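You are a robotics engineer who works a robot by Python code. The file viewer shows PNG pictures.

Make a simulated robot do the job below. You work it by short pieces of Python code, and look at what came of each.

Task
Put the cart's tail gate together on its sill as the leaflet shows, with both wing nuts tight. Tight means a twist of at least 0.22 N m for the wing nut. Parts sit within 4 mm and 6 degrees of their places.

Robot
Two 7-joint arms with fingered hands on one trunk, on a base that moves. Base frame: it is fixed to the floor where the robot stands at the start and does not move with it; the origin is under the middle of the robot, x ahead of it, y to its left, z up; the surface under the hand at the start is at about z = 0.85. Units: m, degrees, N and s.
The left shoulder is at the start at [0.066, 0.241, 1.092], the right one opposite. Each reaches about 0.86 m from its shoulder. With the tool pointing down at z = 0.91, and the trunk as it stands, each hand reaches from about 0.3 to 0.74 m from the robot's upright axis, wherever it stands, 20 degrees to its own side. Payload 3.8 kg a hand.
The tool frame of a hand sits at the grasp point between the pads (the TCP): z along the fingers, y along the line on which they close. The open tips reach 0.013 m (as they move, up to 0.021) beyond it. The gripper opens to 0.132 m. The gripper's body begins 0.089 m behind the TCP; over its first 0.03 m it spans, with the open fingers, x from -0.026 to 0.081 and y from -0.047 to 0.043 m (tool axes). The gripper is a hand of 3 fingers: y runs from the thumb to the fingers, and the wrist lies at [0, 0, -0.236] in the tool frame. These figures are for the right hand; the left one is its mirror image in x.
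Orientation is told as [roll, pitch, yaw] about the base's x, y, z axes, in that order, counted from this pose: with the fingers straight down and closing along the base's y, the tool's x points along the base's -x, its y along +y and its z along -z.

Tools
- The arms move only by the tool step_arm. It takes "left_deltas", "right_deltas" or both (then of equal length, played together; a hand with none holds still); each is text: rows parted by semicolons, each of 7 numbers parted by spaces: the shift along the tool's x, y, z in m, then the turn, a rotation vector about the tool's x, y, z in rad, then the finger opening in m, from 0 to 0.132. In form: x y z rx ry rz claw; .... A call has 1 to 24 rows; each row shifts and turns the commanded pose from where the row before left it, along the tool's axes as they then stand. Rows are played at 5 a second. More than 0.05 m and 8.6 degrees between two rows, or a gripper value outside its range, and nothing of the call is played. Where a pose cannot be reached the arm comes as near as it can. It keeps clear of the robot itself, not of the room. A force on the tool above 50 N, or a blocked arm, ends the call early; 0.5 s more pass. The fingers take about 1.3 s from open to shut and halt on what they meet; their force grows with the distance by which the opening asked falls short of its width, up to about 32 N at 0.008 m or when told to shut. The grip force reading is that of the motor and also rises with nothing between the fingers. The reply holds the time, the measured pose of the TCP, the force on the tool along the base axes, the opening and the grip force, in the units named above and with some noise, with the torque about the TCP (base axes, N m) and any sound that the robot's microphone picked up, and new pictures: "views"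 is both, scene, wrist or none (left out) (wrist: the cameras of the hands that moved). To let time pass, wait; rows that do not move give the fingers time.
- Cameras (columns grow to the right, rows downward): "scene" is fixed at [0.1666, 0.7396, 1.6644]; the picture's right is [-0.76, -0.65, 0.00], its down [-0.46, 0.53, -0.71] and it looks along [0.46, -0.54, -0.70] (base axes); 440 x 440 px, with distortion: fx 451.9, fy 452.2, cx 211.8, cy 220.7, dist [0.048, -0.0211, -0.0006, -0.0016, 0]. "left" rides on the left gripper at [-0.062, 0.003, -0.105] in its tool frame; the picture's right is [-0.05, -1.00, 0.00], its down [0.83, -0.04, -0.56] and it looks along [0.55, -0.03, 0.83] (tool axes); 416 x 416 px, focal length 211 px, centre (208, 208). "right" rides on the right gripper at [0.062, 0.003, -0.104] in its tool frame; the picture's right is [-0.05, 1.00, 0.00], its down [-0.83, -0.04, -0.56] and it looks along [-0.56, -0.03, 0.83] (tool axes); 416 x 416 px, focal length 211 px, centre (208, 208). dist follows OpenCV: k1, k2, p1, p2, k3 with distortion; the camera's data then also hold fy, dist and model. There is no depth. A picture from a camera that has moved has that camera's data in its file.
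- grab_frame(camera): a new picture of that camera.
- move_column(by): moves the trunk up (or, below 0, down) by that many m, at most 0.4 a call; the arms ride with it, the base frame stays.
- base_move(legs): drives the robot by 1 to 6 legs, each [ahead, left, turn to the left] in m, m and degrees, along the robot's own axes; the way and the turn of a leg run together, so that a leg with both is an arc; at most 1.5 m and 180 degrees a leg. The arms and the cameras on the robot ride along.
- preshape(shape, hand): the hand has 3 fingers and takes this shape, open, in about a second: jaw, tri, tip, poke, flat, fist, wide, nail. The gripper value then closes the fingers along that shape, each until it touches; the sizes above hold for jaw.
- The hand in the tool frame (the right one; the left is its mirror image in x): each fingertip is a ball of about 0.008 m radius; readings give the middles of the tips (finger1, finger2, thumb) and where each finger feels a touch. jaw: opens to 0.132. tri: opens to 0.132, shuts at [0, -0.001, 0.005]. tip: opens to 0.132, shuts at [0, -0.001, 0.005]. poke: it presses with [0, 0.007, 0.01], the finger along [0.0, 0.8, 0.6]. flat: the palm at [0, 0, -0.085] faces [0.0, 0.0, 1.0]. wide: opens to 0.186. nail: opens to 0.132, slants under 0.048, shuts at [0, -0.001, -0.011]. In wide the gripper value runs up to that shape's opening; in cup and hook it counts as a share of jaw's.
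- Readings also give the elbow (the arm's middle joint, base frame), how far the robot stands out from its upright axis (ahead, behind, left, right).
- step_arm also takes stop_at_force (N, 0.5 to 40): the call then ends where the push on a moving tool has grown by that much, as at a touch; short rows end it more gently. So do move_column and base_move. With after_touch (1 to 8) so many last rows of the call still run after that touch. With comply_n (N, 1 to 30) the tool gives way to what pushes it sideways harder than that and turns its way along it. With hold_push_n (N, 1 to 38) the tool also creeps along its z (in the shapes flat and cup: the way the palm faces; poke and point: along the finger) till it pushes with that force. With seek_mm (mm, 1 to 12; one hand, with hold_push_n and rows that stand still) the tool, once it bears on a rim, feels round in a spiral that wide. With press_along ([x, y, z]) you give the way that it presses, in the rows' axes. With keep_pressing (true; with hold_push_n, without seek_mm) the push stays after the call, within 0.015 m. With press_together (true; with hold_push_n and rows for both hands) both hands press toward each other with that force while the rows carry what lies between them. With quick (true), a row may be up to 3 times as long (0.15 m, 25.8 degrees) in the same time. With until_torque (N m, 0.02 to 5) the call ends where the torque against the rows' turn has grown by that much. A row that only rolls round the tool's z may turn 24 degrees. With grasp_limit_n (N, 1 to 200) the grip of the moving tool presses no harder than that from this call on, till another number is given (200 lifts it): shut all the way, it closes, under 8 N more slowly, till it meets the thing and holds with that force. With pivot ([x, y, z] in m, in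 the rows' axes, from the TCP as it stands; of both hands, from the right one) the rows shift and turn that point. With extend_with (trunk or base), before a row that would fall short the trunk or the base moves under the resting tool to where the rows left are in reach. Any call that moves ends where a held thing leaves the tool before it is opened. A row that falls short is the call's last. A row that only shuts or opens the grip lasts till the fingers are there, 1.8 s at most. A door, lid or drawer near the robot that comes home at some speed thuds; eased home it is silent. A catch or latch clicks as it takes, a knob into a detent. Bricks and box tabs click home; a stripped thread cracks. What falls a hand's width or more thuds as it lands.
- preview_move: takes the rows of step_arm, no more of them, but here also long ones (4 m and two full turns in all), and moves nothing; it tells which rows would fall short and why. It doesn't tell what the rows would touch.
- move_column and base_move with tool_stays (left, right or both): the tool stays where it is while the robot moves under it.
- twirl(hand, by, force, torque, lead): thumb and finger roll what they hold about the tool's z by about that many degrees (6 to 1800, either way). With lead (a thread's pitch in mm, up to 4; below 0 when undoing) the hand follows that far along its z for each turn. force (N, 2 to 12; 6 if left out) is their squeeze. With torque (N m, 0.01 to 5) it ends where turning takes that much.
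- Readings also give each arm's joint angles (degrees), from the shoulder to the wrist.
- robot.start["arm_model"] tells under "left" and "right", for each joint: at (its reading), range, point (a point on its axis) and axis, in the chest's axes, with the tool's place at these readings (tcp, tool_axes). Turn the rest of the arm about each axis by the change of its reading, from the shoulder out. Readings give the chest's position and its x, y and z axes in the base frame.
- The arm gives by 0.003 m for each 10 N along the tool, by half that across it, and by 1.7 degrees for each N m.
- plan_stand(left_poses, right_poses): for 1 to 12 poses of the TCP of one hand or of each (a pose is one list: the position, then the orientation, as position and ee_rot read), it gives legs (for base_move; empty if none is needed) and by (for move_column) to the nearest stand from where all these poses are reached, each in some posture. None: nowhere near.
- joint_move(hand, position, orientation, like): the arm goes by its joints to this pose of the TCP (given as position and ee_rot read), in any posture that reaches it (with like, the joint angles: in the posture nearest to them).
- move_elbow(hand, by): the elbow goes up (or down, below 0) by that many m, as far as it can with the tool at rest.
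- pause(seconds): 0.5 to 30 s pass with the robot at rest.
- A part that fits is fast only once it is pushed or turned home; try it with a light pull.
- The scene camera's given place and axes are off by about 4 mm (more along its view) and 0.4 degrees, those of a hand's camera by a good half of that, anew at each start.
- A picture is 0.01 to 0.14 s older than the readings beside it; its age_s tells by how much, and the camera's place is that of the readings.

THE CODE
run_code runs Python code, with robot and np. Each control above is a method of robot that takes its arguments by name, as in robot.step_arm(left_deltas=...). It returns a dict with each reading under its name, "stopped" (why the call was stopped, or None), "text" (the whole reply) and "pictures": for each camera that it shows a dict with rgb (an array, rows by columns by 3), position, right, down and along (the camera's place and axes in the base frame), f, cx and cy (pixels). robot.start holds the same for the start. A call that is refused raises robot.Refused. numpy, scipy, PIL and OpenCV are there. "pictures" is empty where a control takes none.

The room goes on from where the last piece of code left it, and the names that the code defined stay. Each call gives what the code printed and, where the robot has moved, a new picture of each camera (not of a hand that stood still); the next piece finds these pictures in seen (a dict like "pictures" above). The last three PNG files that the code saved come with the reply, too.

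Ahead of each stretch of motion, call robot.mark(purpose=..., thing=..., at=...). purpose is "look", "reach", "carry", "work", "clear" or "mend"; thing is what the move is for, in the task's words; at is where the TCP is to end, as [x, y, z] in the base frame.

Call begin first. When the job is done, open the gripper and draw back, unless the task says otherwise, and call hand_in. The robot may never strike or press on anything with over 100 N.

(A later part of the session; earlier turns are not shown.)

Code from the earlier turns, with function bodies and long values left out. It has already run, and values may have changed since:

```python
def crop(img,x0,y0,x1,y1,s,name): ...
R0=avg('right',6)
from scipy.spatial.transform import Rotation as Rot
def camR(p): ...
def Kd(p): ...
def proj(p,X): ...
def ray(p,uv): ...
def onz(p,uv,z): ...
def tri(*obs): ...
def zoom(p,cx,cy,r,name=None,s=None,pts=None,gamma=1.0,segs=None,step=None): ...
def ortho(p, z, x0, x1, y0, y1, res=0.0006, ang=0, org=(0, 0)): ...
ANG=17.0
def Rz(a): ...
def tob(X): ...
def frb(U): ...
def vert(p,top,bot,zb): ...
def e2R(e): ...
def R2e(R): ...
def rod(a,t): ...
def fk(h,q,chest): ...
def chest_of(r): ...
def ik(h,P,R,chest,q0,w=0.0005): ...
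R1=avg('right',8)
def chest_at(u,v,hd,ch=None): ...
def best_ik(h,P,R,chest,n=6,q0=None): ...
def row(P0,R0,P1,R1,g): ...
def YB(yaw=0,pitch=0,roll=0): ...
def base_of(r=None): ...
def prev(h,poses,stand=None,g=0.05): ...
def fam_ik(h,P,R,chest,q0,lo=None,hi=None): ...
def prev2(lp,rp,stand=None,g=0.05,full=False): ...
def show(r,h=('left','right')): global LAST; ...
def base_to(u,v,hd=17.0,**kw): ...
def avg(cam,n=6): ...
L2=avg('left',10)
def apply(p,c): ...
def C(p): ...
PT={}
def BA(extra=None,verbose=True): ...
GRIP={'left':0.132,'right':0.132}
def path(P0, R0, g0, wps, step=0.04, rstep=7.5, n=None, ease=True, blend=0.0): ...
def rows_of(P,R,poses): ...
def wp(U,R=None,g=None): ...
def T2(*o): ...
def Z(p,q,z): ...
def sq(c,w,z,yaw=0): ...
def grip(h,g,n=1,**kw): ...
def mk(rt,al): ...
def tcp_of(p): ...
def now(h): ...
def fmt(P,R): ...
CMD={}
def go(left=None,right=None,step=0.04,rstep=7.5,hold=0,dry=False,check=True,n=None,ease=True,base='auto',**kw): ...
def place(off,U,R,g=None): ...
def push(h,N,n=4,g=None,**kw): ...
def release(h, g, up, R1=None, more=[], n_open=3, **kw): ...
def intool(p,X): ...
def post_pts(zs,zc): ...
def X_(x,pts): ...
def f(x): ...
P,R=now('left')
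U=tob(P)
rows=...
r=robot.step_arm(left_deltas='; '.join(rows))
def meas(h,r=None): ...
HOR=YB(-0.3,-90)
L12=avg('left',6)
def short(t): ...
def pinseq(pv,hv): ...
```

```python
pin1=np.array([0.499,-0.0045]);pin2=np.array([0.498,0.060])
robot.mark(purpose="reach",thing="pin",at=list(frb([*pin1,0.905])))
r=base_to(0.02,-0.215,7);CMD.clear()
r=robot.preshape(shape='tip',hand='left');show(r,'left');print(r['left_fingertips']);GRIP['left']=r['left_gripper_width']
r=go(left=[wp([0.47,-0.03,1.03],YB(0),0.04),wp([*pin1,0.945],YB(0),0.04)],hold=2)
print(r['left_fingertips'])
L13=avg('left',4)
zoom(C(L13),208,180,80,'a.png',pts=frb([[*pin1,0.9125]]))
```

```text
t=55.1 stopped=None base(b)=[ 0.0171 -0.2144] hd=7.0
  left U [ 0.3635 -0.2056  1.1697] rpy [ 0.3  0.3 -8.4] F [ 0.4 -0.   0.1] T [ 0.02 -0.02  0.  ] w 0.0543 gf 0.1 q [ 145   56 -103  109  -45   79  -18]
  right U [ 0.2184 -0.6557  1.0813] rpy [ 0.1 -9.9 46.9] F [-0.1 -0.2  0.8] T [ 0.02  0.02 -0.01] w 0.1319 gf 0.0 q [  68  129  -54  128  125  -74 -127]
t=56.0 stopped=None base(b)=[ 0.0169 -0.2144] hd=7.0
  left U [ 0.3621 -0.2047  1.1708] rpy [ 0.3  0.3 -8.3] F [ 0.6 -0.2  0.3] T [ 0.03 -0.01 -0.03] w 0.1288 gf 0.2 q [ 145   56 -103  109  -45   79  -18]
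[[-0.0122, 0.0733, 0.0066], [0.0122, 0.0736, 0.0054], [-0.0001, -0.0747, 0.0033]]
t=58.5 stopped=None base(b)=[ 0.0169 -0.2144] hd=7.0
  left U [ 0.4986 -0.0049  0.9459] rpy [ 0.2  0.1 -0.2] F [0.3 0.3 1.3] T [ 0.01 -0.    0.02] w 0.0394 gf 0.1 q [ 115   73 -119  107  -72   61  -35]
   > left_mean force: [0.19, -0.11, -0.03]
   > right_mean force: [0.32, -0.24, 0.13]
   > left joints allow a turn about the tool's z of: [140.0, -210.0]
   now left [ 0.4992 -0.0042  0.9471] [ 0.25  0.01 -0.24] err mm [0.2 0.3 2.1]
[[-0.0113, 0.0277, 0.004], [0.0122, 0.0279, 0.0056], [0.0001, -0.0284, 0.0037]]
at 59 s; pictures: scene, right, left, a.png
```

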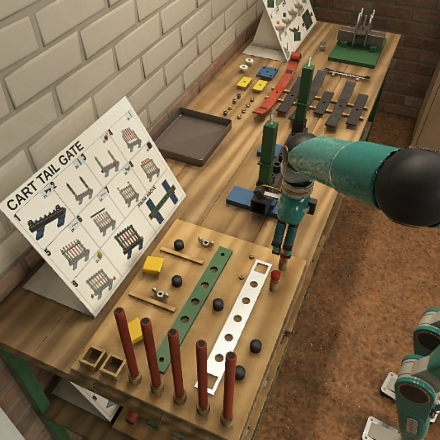

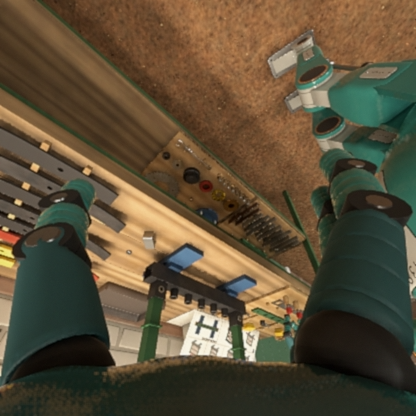

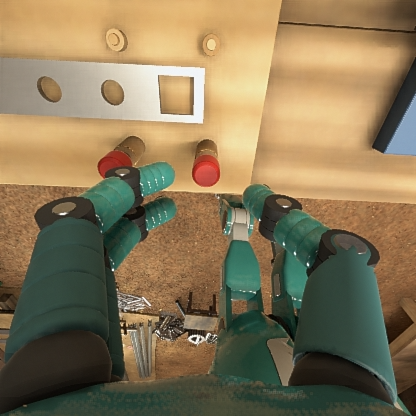

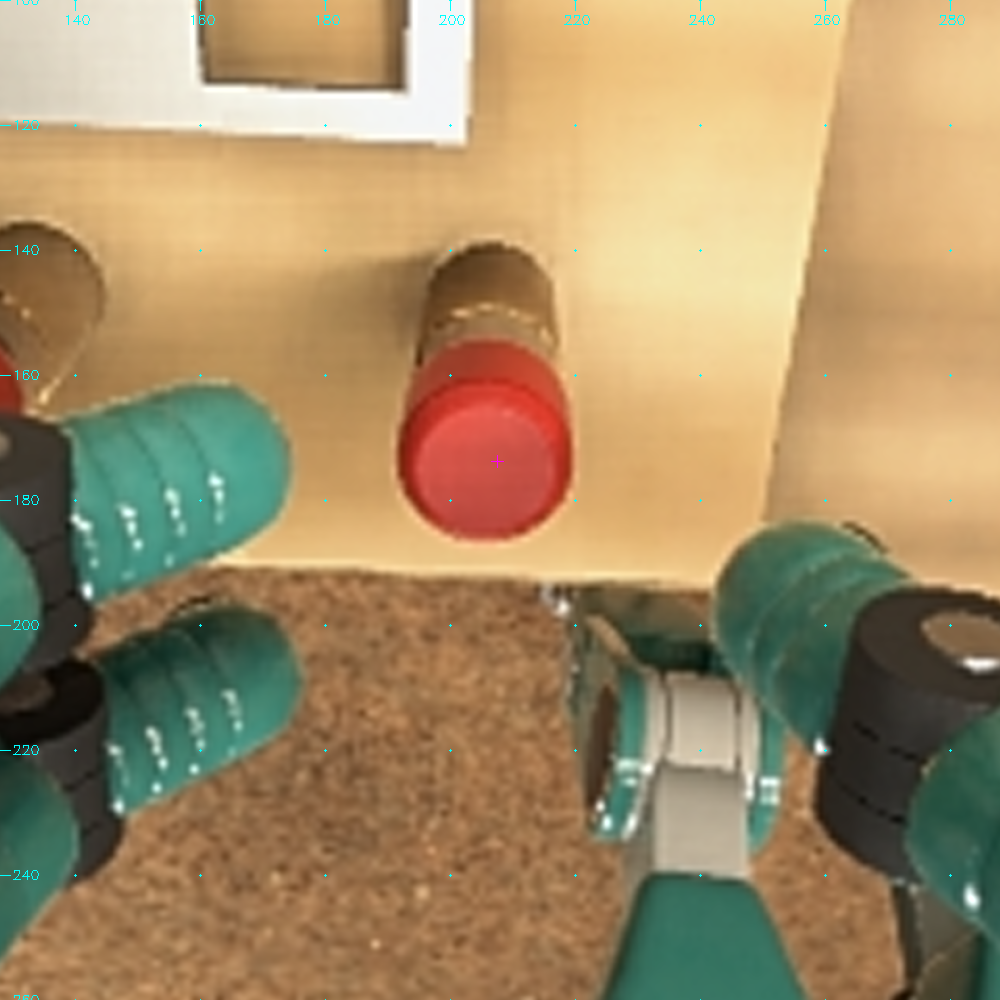

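```python
def ball(p,c,r):
    o=np.array(p['position']);d=c-o;D=np.linalg.norm(d);d/=D
    a=np.cross(d,[0.3,0.5,0.8]);a/=np.linalg.norm(a);b=np.cross(d,a);t=np.linspace(0,2*np.pi,40)
    return c-d*r*r/D+r*np.sqrt(1-(r/D)**2)*(np.outer(np.cos(t),a)+np.outer(np.sin(t),b))
def circ(U,r,ax=(0,0,1)):
    ax=np.array(ax,float);ax/=np.linalg.norm(ax);a=np.cross(ax,[0.3,0.5,0.81]);a/=np.linalg.norm(a);b=np.cross(ax,a);t=np.linspace(0,2*np.pi,48)
    return frb(np.array(U)+r*(np.outer(np.cos(t),a)+np.outer(np.sin(t),b)))
P,R=tcp_of(L13);pc=C(L13)
tips=np.array([[-0.012,0.0278,0.005],[0.012,0.0278,0.005],[0,-0.0284,0.0037]])
h=Z(L13,(205.5,175.2),0.9125);print(h,intool(L13,h))
print(T2((L13,(205.5,175.2)),(R0,(286.6,190)),(L2,(270.9,141.3)),(R1,(267.8,161.8))))
zoom(pc,208,190,70,'a.png',segs=[ball(pc,P+R@t,0.008) for t in tips]+[circ(h,0.008),circ(h-[0,0,0.002],0.01),circ(h-[0,0,0.015],0.01)])
```

```text
[ 0.4978 -0.0031  0.9125] [0.0014 0.0009 0.0346]
(array([ 0.4991, -0.0044,  0.9141]), [array([ 1.8, -0.7]), array([0.3, 0.7]), array([0.1, 0.1]), array([ 1. , -1.2])])
at 59 s; pictures: a.png
```

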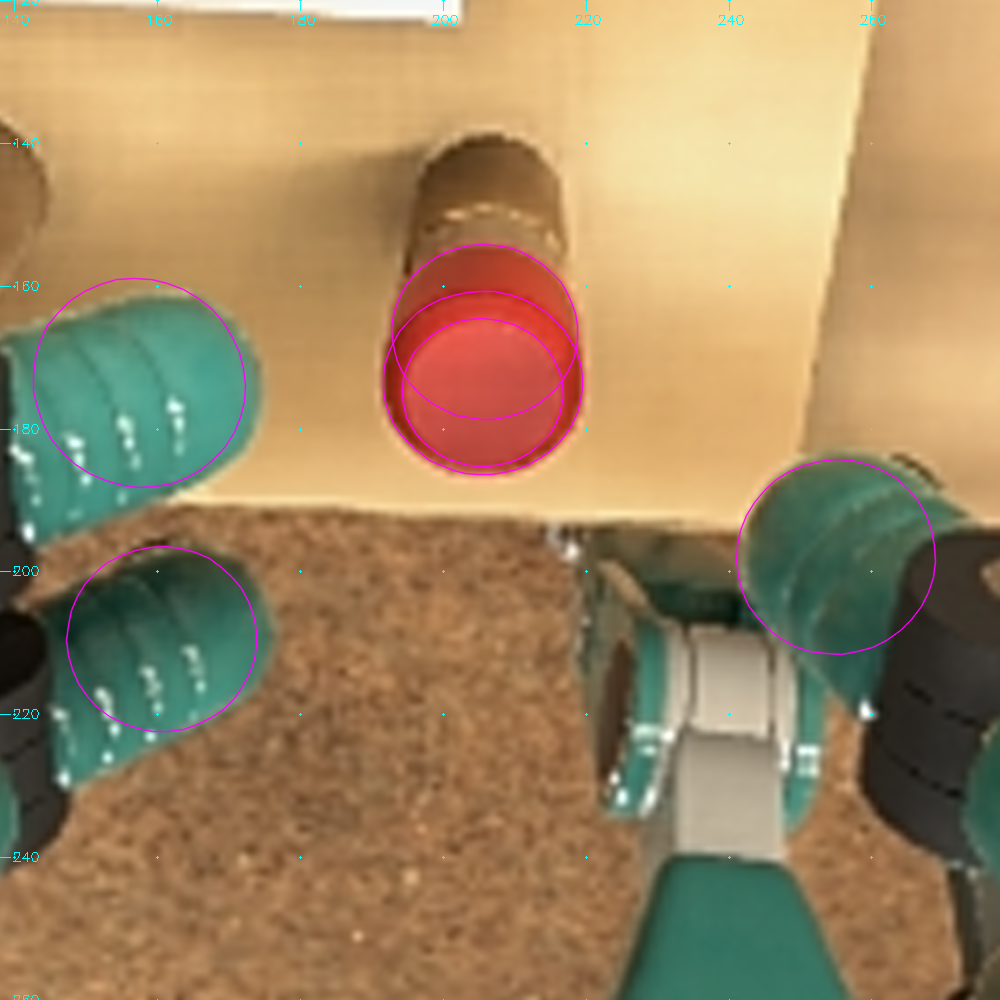

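```python
DT={'left':np.array([-0.0005,0.0008,0]),'right':np.zeros(3)}
def shift(h,d,g=None,n=None,step=0.02,hold=0,rot=(0,0,0),**kw):
    d=np.array(d,float);g=GRIP[h] if g is None else g
    if n is None: n=max(1,int(np.ceil(np.linalg.norm(d)/step)))
    rows=[' '.join('%.5f'%a for a in (*(d/n),*(np.radians(rot)/n)))+' %.4f'%g]*n+['0 0 0 0 0 0 %.4f'%g]*hold
    r=robot.step_arm(**{h+'_deltas':'; '.join(rows)},**kw);GRIP[h]=g;CMD.pop(h,None);show(r,h);print('   now',fmt(*now(h)));return r
r=shift('left',[0.0009,-0.0002,0.0356],0.034)
L14=avg('left',3);P,R=tcp_of(L14);pc=C(L14)
h=np.array([0.4980,-0.0035,0.9125])
zoom(pc,208,200,50,'a.png',segs=[circ(h,0.008),circ(h-[0,0,0.002],0.01),circ(h-[0,0,0.015],0.01)]);print(intool(L14,h)+DT['left'])
```

```text
t=59.4 stopped=None base(b)=[ 0.0169 -0.2144] hd=7.0
  left U [ 0.499  -0.0047  0.9096] rpy [ 0.2  0.  -0.2] F [-0.6 -0.   0.8] T [-0.02  0.01 -0.03] w 0.0321 gf 0.0 q [ 114   72 -122  107  -75   56  -34]
   > left joints allow a turn about the tool's z of: [140.0, -210.0]
   now [ 0.499  -0.0041  0.9119] [ 0.26 -0.   -0.19]
[ 0.0005  0.0014 -0.0006]
at 59 s; pictures: scene, left, a.png
```

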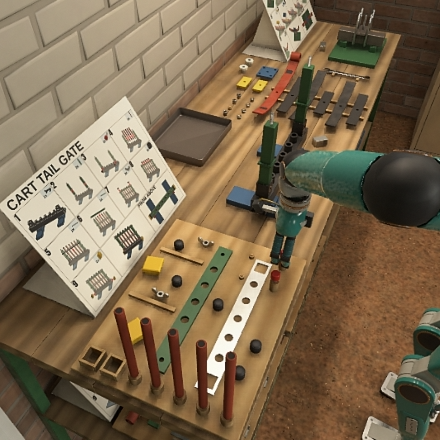

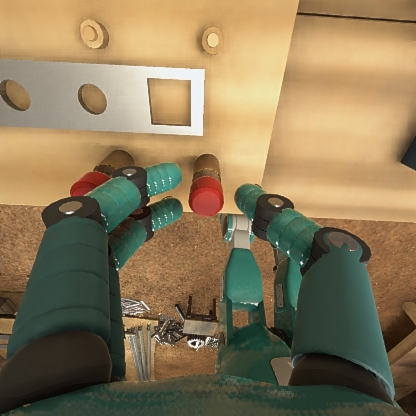

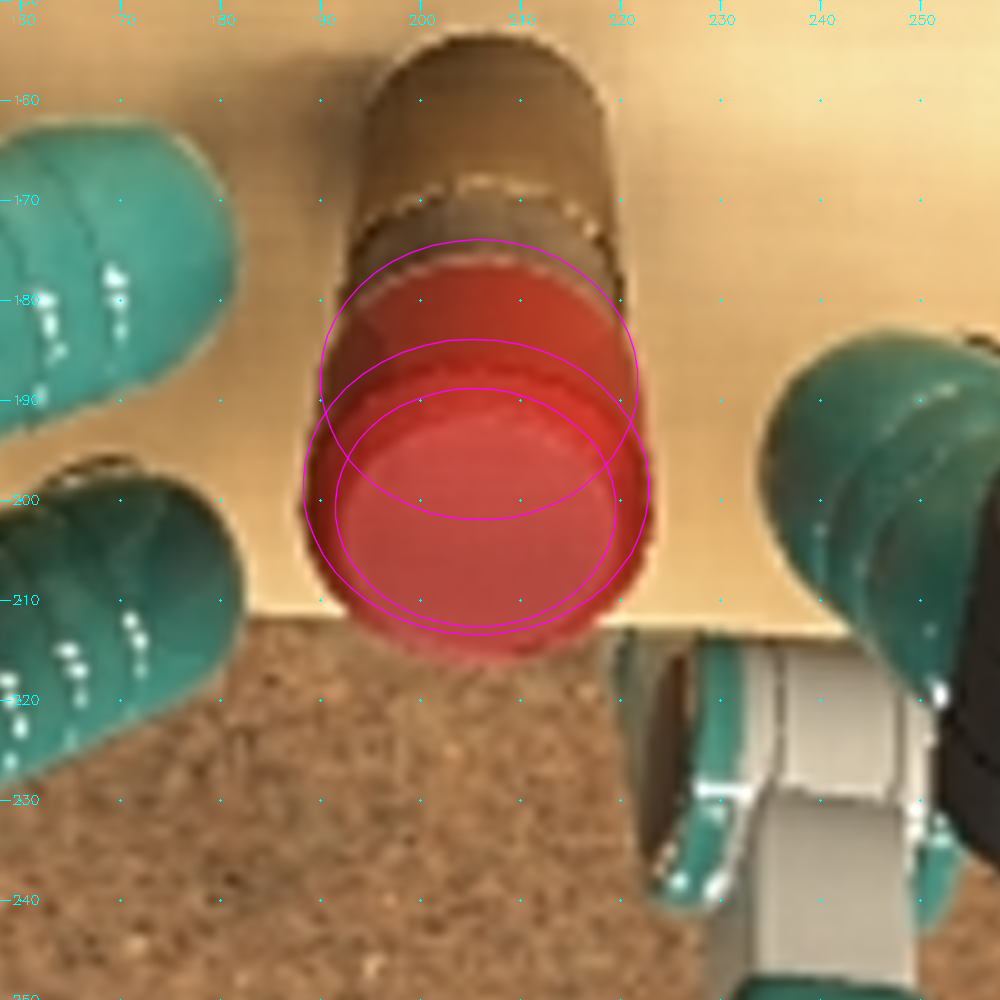

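```python
r=robot.step_arm(left_deltas='0.0004 0 -0.0015 0 0 0 0.024; 0 0 0 0 0 0 0',grasp_limit_n=18);GRIP['left']=0;show(r,'left');print(r['left_fingertips'])
L15=avg('left',3)
robot.mark(purpose="carry",thing="pin",at=list(frb([0.576,-0.159,0.9445])))
r=shift('left',[0,0,-0.052],step=0.013);print(r['left_fingertips'])
L16=avg('left',4);S16=avg('scene',4)
zoom(C(L16),208,190,45,'a.png')
zoom(C(S16),285,245,35,'b.png')
```

```text
t=60.9 stopped=None base(b)=[ 0.0169 -0.2144] hd=7.0
  left U [ 0.4981 -0.0046  0.9108] rpy [ 0.2  0.  -0.2] F [ 0.   0.4 -0.1] T [-0.02  0.02 -0.01] w 0.0118 gf 12.6 q [ 114   72 -122  108  -75   56  -34]
   > left_touch: [[-0.0079, 0.0085, 0.0052], [0.0072, 0.0071, 0.0036], [-0.0009, -0.0072, 0.0038]]
   > left joints allow a turn about the tool's z of: [140.0, -210.0]
[[-0.0121, 0.0142, 0.0041], [0.0121, 0.0108, 0.0034], [0.0002, -0.0137, 0.0028]]
t=62.1 stopped=None base(b)=[ 0.0169 -0.2144] hd=7.0
  left U [ 0.4965 -0.0052  0.9648] rpy [ 0.2  0.  -0.2] F [-0.1 -0.5 -0.3] T [ 0.01 -0.    0.  ] w 0.0104 gf 12.6 q [ 119   75 -120  108  -71   63  -35]
   > left_touch: [[-0.0071, 0.0104, 0.0051], [0.0073, 0.0069, 0.0053], [-0.0013, -0.0068, 0.0044]]
   > left joints allow a turn about the tool's z of: [140.0, -210.0]
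   now [ 0.4975 -0.0044  0.9627] [ 0.18 -0.13 -0.19]
[[-0.0127, 0.0137, 0.0061], [0.0115, 0.0115, 0.0046], [0.0002, -0.0141, 0.0035]]
at 62 s; pictures: scene, left, a.png, b.png
```

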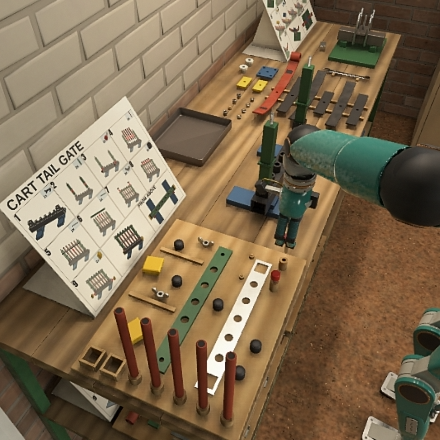

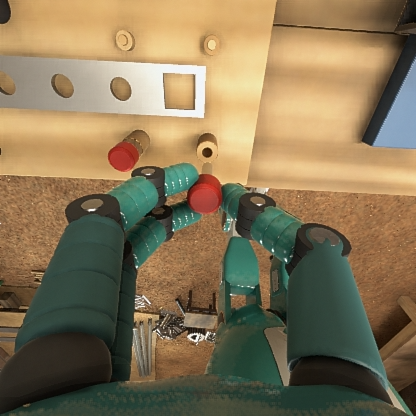

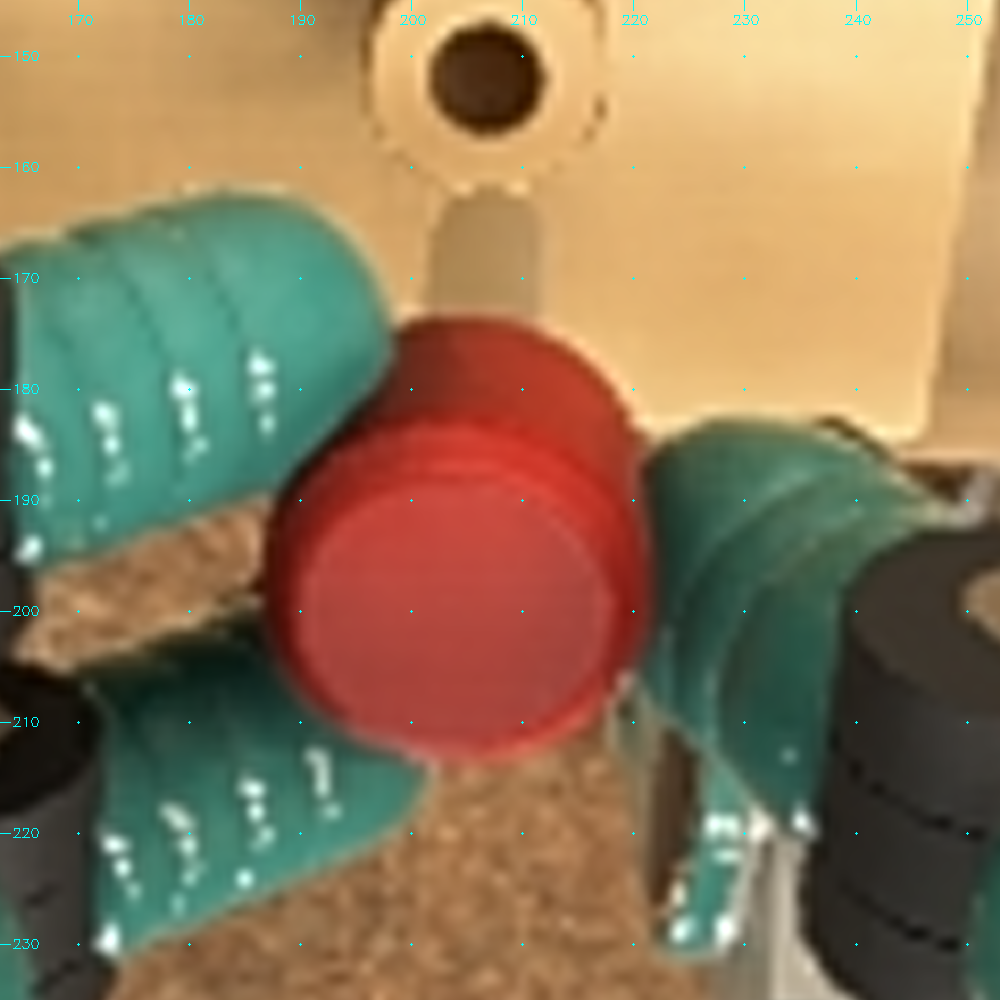

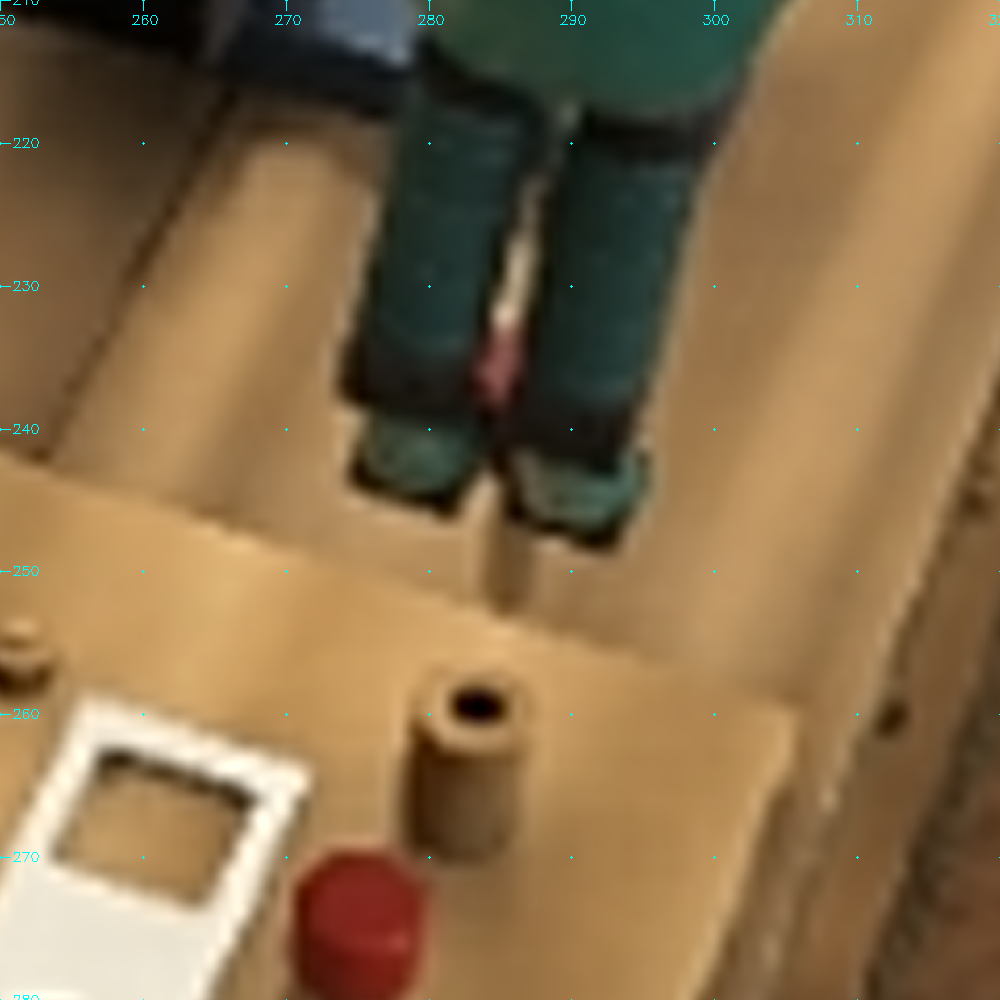

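```python
def toolpt(p,uv,z):   # tool-frame point of a pixel at tool depth z
    P,R=tcp_of(p);o,v=ray(C(p),uv);o=R.T@(o-P);v=R.T@v;return o+v*(z-o[2])/v[2]
z0=-0.002
print('top',toolpt(L16,(204.1,200.3),z0),'edge',toolpt(L16,(187,198),z0+0.002),toolpt(L16,(221.8,199),z0+0.002))
print('bottom far',toolpt(L16,(204.6,173.4),z0+0.015),'tip far',toolpt(L16,(206.9,161.6),z0+0.05),'shank',toolpt(L16,(201.4,170),z0+0.042),toolpt(L16,(212,170),z0+0.042))
X,e=T2((L16,(206.8,165.5)),(S16,(285.5,251.3)));print(intool(L16,X),e)
holeL=np.array([0.5903,-0.1588,0.9445]);holeR=np.array([0.5880,-0.4483,0.9450])
offp=np.array([0.0005,0.001,0.049])
r=go(left=[wp([0.49,-0.07,0.975],YB(0,-45)),place(offp,holeL-[0.013,0,0],HOR)],step=0.035)
print(r['left_fingertips'])
L17=avg('left',5);S17=avg('scene',4)
zoom(C(L17),208,175,45,'a.png',pts=frb([holeL]),gamma=0.7)
zoom(C(S17),280,190,35,'b.png',gamma=0.7)
```

```text
top [-0.0003  0.0014 -0.002 ] edge [-0.0001  0.0111  0.    ] [-0.0005 -0.0087  0.    ]
bottom far [-0.0099  0.0017  0.013 ] tip far [-0.0035  0.0002  0.048 ] shank [-0.0001  0.004   0.04  ] [-0.0005 -0.0037  0.04  ]
[-0.0004 -0.0002  0.0467] [array([0.4, 0.8]), array([-0.3,  0.1])]
t=65.3 stopped=None base(b)=[ 0.0169 -0.2144] hd=7.0
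  left U [ 0.5281 -0.1589  0.9452] rpy [-11.8 -89.5  11.5] F [ 0.5 -0.3 -0.3] T [ 0.01 -0.06 -0.04] w 0.0106 gf 16.0 q [ 109   16 -143  119 -159  115   79]
   > left_touch: [[-0.0094, 0.0103, 0.0053], [0.0071, 0.0073, 0.0048], [-0.0005, -0.0062, 0.0035]]
   > left joints allow a turn about the tool's z of: [250.0, -90.0]
   now left [ 0.527  -0.1596  0.946 ] [ -0.44 -89.53   0.26] err mm [-1.3 -0.   1. ]
[[-0.0116, 0.0141, 0.0052], [0.0118, 0.0097, 0.0048], [0.0004, -0.0138, 0.0032]]
at 65 s; pictures: scene, left, a.png, b.png
```

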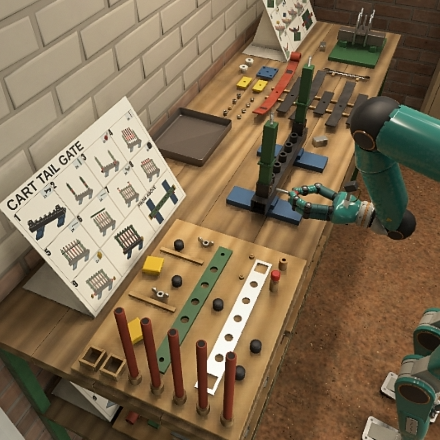

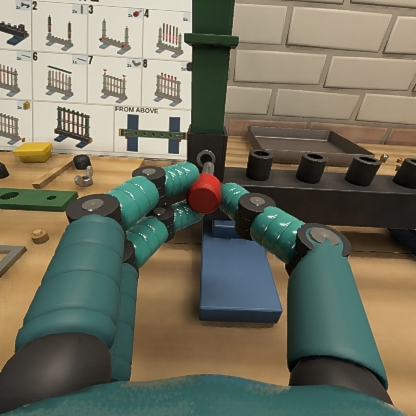

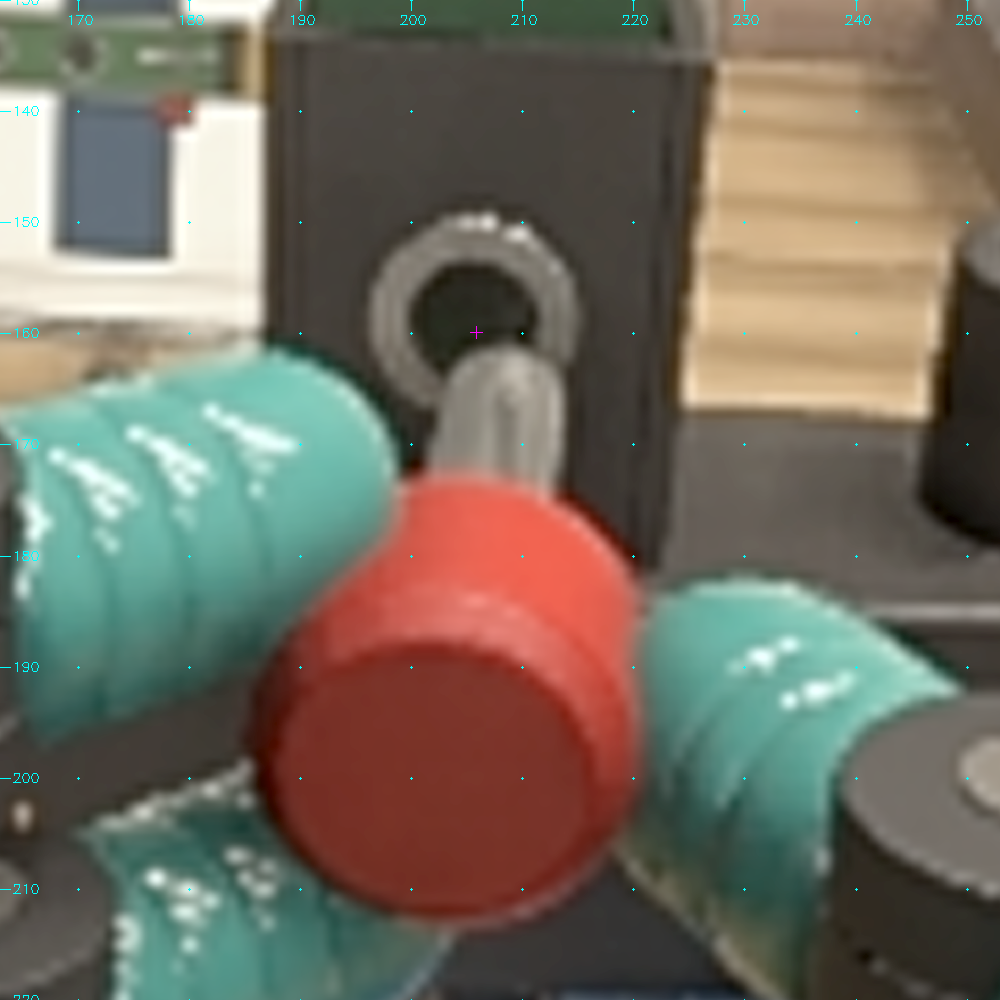

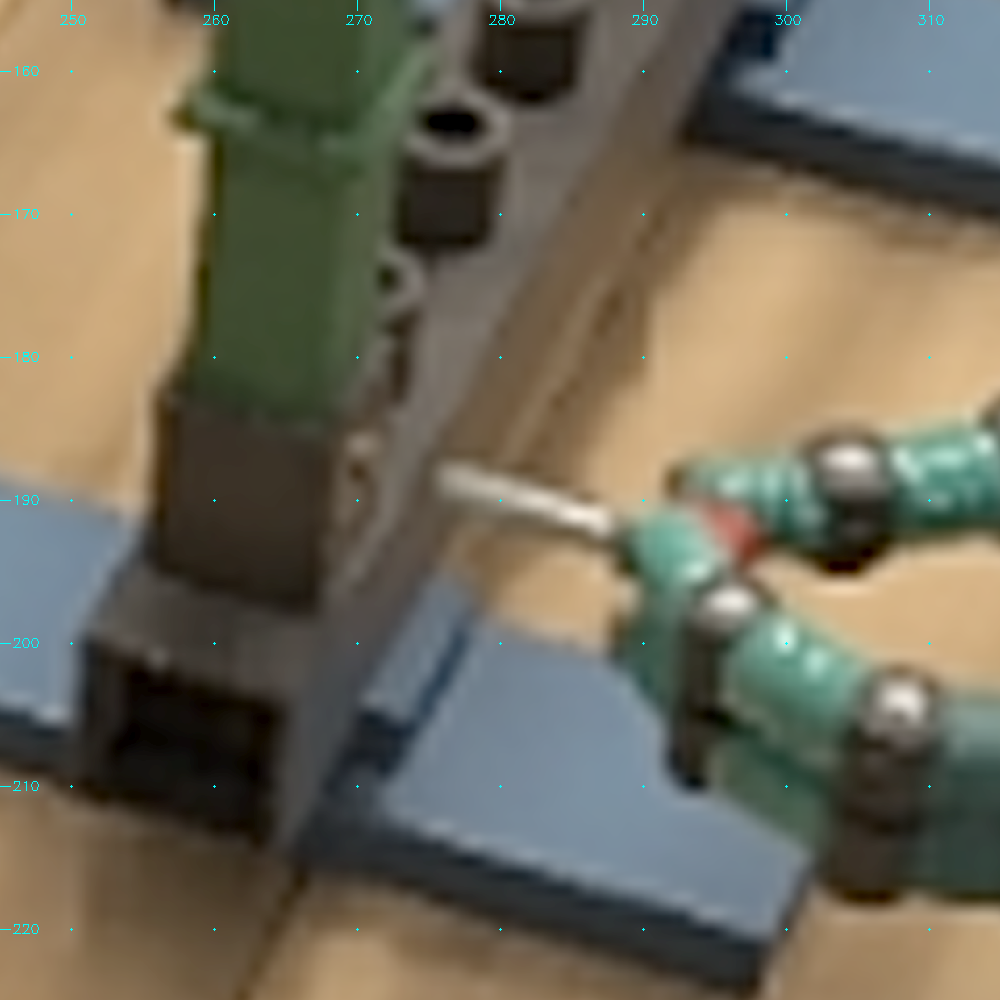

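```python
def onu(p,uv,u):
    o,v=ray(C(p),uv);o=tob(o);v=tob(v);return o+v*(u-o[0])/v[0]
top=toolpt(L17,(202.2,199.4),z0);tipf=toolpt(L17,(208.9,161.1),z0+0.05);tip=tipf+[0.0035,0,0]
print(top,tip,toolpt(L17,(204,172.7),z0+0.015),np.degrees((tip-top)[:2]/0.05))
hl=onu(L17,(205.6,158.9),0.590);print(hl,intool(L17,hl))
X,e=T2((L17,(208.8,165)),(S17,(275.6,188.2)));print(intool(L17,X),e)
print(T2((L17,(205.6,158.9)),(S17,(270.1,188.6)),(R0,(176.2,302.6)),(R1,(182.2,257))))
def align(R,a_tool,d_b):   # least turn of R that lays the tool-frame axis a along the bench direction d
    a=R@a_tool/np.linalg.norm(a_tool);d=frb(d_b);d/=np.linalg.norm(d);w=np.cross(a,d)
    return Rot.from_rotvec(w/np.linalg.norm(w)*np.arccos(np.clip(a@d,-1,1))).as_matrix()@R
P,R=now('left');Rt=align(R,tip-top,[1,-0.005,0]);print(R2e(Rz(-ANG)@Rt))
pl=go(left=[place(tip,hl-[0.004,0,0],Rt),place(tip,hl+[0.035,0,0],Rt)],step=0.005,rstep=2,dry=True)
```

```text
[-0.0009  0.0025 -0.002 ] [-0.0005 -0.0012  0.048 ] [-0.0103  0.0021  0.013 ] [ 0.4253 -4.2593]
[ 0.59   -0.1586  0.9454] [0.0001 0.0012 0.063 ]
[-0.0011 -0.0019  0.0495] [array([ 0.8, -1. ]), array([0. , 0.4])]
(array([ 0.5896, -0.1586,  0.9453]), [array([0.1, 0.3]), array([-0.1, -0.3]), array([-0.3,  0.6]), array([ 0.4, -0.8])])
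[-174.9327  -89.5758  178.8978]
12 rows; preview: every row is in reach
at 65 s; pictures: scene
```

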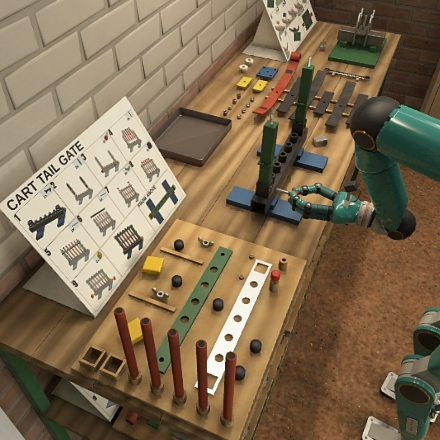

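```python
tip=np.array([-0.0007,-0.0014,0.0485])
r=go(left=[place(tip,hl-[0.004,0,0],Rt)],step=0.005,rstep=2);print(r['left_fingertips'])
L18=avg('left',4)
zoom(C(L18),208,180,40,'a.png',pts=frb([hl]),gamma=0.7)
```

```text
cmd-now left [ 1.3  0.  -1. ] [ 0.   -0.47 -0.12]
t=66.6 stopped=None base(b)=[ 0.0169 -0.2144] hd=7.0
  left U [ 0.5402 -0.1591  0.944 ] rpy [-168.2  -89.2  172.2] F [-0.1  0.7  0.5] T [0.03 0.   0.01] w 0.0106 gf 15.4 q [ 111   10 -144  114 -150  112   83]
   > left_touch: [[-0.0084, 0.0108, 0.004], [0.0063, 0.0069, 0.0048], [-0.0013, -0.007, 0.0042]]
   > left joints allow a turn about the tool's z of: [250.0, -90.0]
   now left [ 0.5395 -0.16    0.9452] [-169.62  -89.18  173.65] err mm [1.9 0.6 0.8]
[[-0.0116, 0.0141, 0.0052], [0.0118, 0.0097, 0.0048], [0.0004, -0.0138, 0.0032]]
at 67 s; pictures: scene, left, a.png
```

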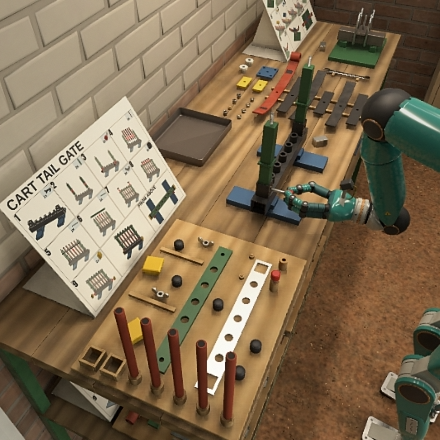

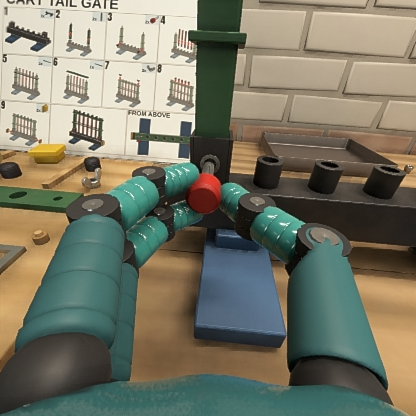

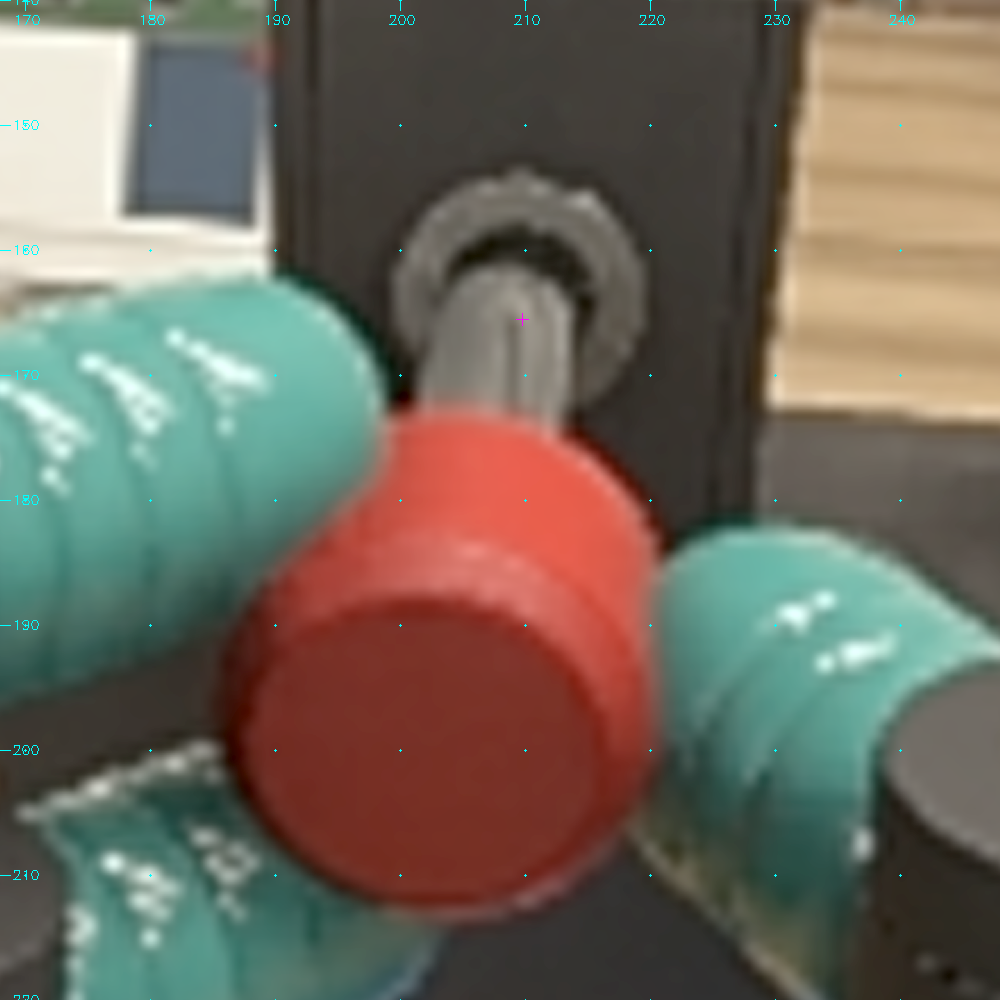

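```python
robot.mark(purpose="work",thing="pin",at=list(frb([0.578,-0.159,0.945])))
P,R=now('left');ax=R.T@frb([1,-0.005,0]);print(ax)
rows=['%.5f %.5f %.5f 0 0 0 0'%tuple(ax*0.003+[0,-0.0004,0])]+['%.5f %.5f %.5f 0 0 0 0'%tuple(ax*0.005)]*8
r=robot.step_arm(left_deltas='; '.join(rows),stop_at_force=6);show(r,'left');CMD.clear();print(r['left_fingertips'])
P,R=now('left');print('tip',tob(P+R@tip))
L19=avg('left',3);zoom(C(L19),208,180,40,'a.png',pts=frb([hl]),gamma=0.7)
```

```text
[ 0.0143 -0.0753  0.9971]
t=68.6 stopped=stopped in row 8 (left hand): the force on the tool changed by as much as was asked; the commanded pose now lies on the row's line, as far along as the tool got base(b)=[ 0.017  -0.2145] hd=7.0
  left U [ 0.5656 -0.1614  0.944 ] rpy [-167.8  -89.1  171.8] F [ 0.1  1.2 -0.5] T [-0.01 -0.02  0.01] w 0.0107 gf 17.7 q [ 111   12 -146  110 -152  107   81]
   > left_touch: [[-0.0093, 0.0097, 0.0056], [0.0064, 0.0064, 0.0054], [-0.0004, -0.007, 0.0031]]
   > left joints allow a turn about the tool's z of: [250.0, -100.0]
   > stopped in row 8 (left hand): the force on the tool changed by as much as was asked; the commanded pose now lies on the row's line, as far along as the tool got
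[[-0.0116, 0.0141, 0.0052], [0.0118, 0.0097, 0.0048], [0.0004, -0.0138, 0.0032]]
tip [ 0.6144 -0.1577  0.9453]
at 69 s; pictures: scene, left, a.png
```

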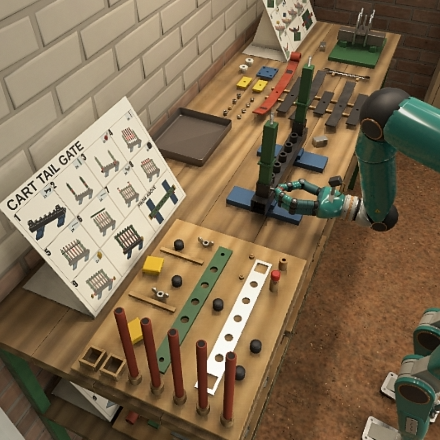

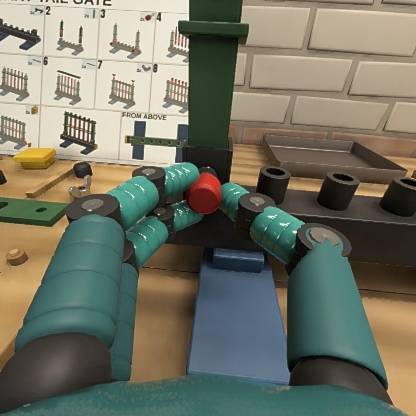

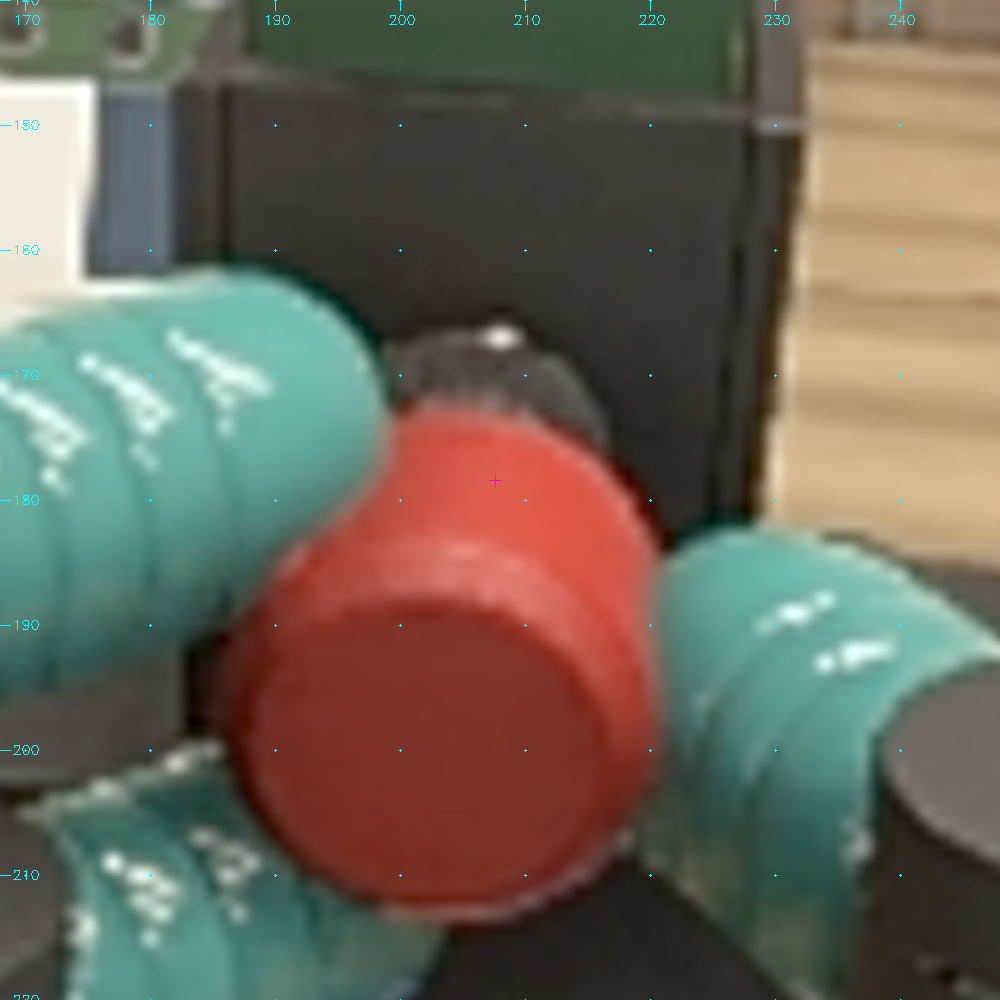

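```python
r=push('left',10,8,press_along=[float(a) for a in ax]);print(r['left_fingertips'])
P,R=now('left');print('tip',tob(P+R@tip))
L20=avg('left',3);zoom(C(L20),208,180,40,'a.png',pts=frb([hl]),gamma=0.7)
S20=avg('scene',3);zoom(C(S20),280,190,35,'b.png',gamma=0.7,pts=[PT['se1'],PT['se2']])
```

```text
t=70.4 stopped=None base(b)=[ 0.0169 -0.2144] hd=7.0
  left U [ 0.5677 -0.1612  0.9449] rpy [-171.   -89.3  175.3] F [-7.7  1.6 -0.5] T [0.   0.   0.05] w 0.011 gf 18.9 q [ 111   12 -146  110 -152  106   81]
   > left_mean force: [-7.52, -0.75, 0.03]
   > left_touch: [[-0.0092, 0.0093, 0.0043], [0.0071, 0.0078, 0.0044], [-0.0014, -0.0072, 0.0032]]
   > right_mean force: [0.01, -0.23, 0.26]
   > left joints allow a turn about the tool's z of: [250.0, -100.0]
   now [ 0.5671 -0.1607  0.9439] [-168.43  -89.12  172.49]
[[-0.0116, 0.0141, 0.0052], [0.0118, 0.0097, 0.0048], [0.0004, -0.0138, 0.0032]]
tip [ 0.6155 -0.1587  0.9453]
at 70 s; pictures: scene, left, a.png, b.png
```

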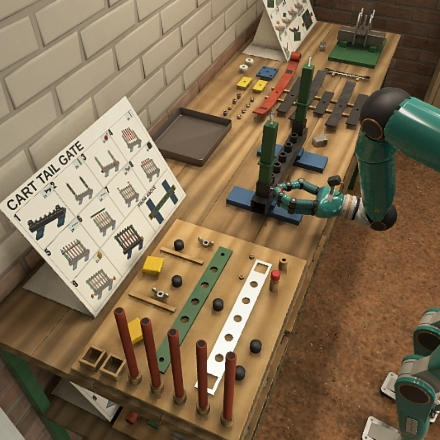

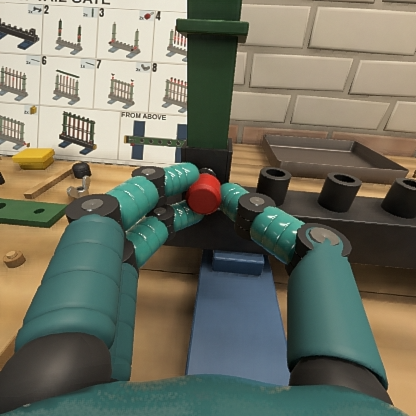

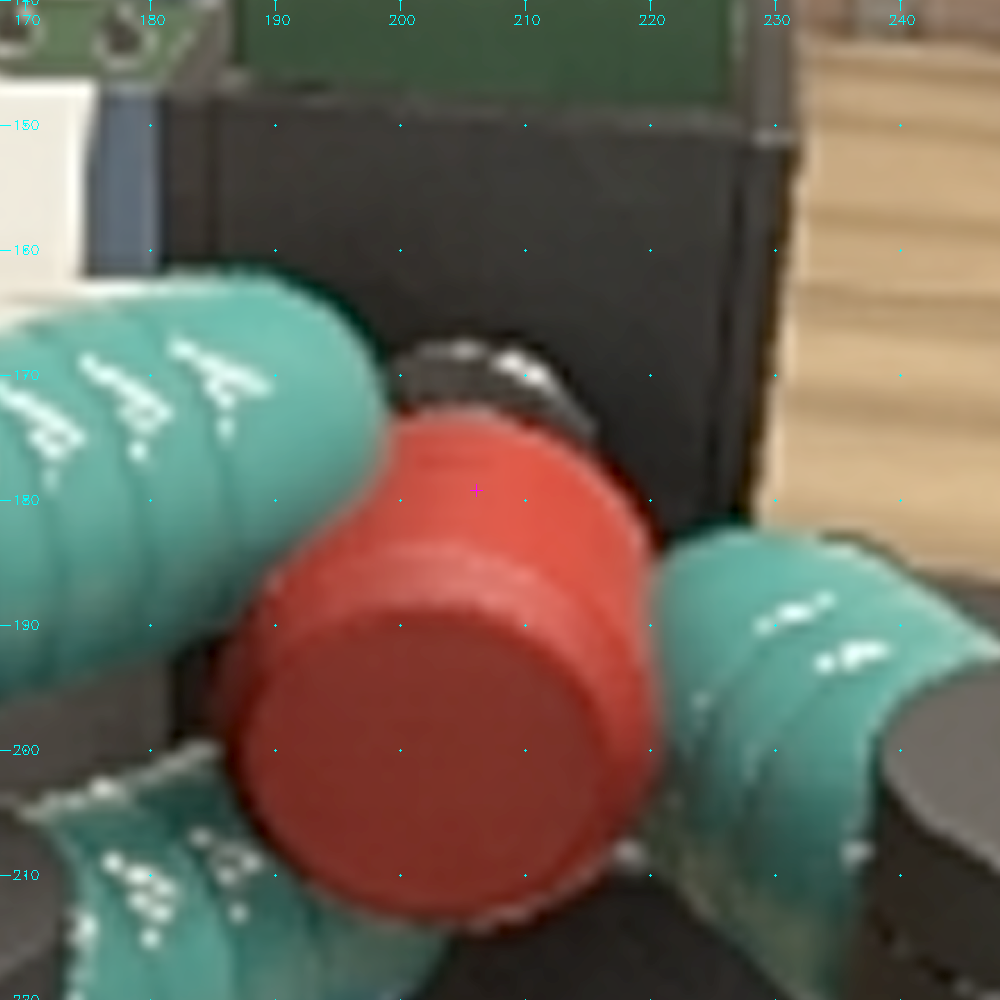

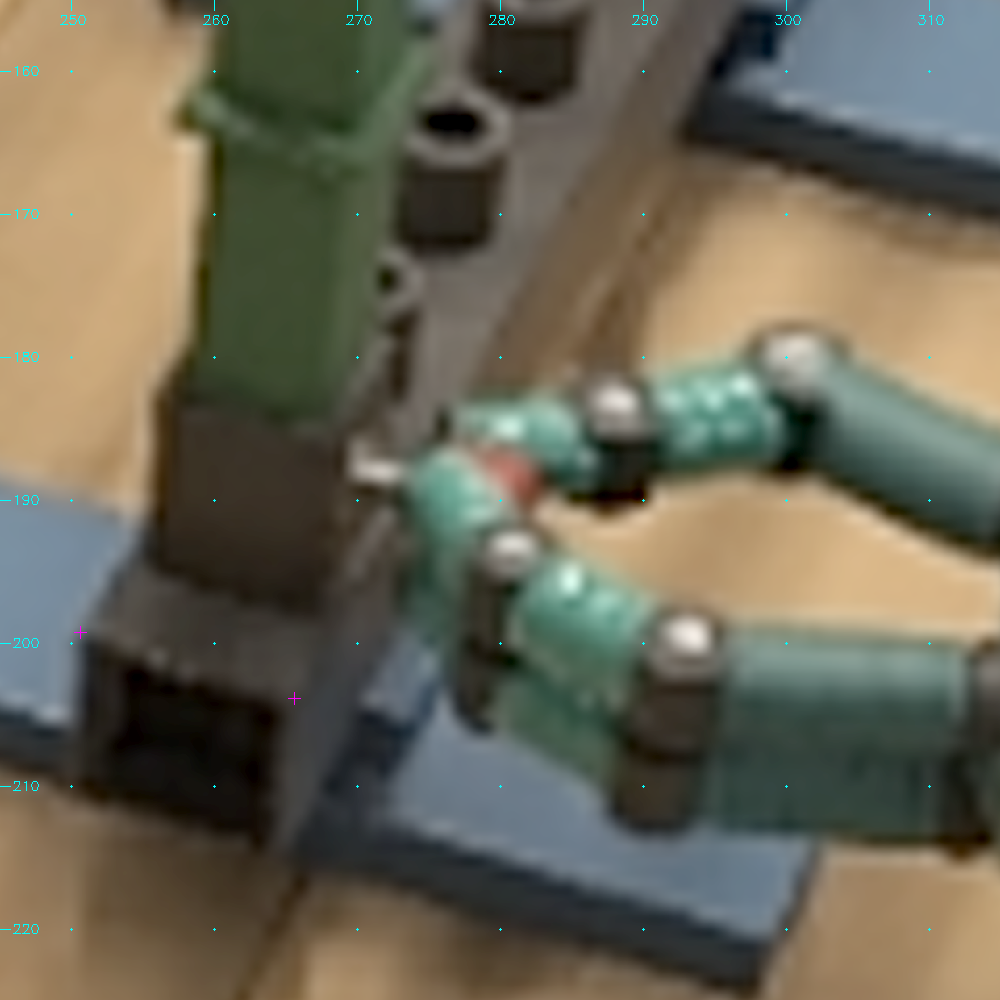

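```python
r=push('left',18,8,press_along=[float(a) for a in ax],grasp_limit_n=30);print(r['left_fingertips'])
P,R=now('left');print('tip',tob(P+R@tip))
L20=avg('left',3);zoom(C(L20),208,180,40,'a.png',pts=frb([hl]),gamma=0.7)
S20=avg('scene',3);zoom(C(S20),280,190,35,'b.png',gamma=0.7,pts=[PT['se1'],PT['se2']])
```

```text
t=72.4 stopped=None base(b)=[ 0.0169 -0.2144] hd=7.0
  left U [ 0.5764 -0.1616  0.9452] rpy [-174.3  -89.3  178.7] F [-18.1   2.2   0.3] T [ 0.02 -0.13  0.17] w 0.0115 gf 30.1 q [ 111   12 -146  108 -152  104   80]
   > left_mean force: [-11.22, -1.42, 0.22]
   > left_touch: [[-0.0086, 0.0109, 0.0067], [0.0076, 0.0065, 0.0053], [-0.0011, -0.0055, 0.004]]
   > right_mean force: [-0.04, 0.12, 0.0]
   > left joints allow a turn about the tool's z of: [250.0, -100.0]
   now [ 0.5775 -0.1613  0.9434] [-174.09  -89.16  178.38]
[[-0.0116, 0.0141, 0.0052], [0.0119, 0.0088, 0.0042], [0.0, -0.0118, 0.0019]]
tip [ 0.6259 -0.1591  0.9449]
at 72 s; pictures: scene, left, a.png, b.png
```

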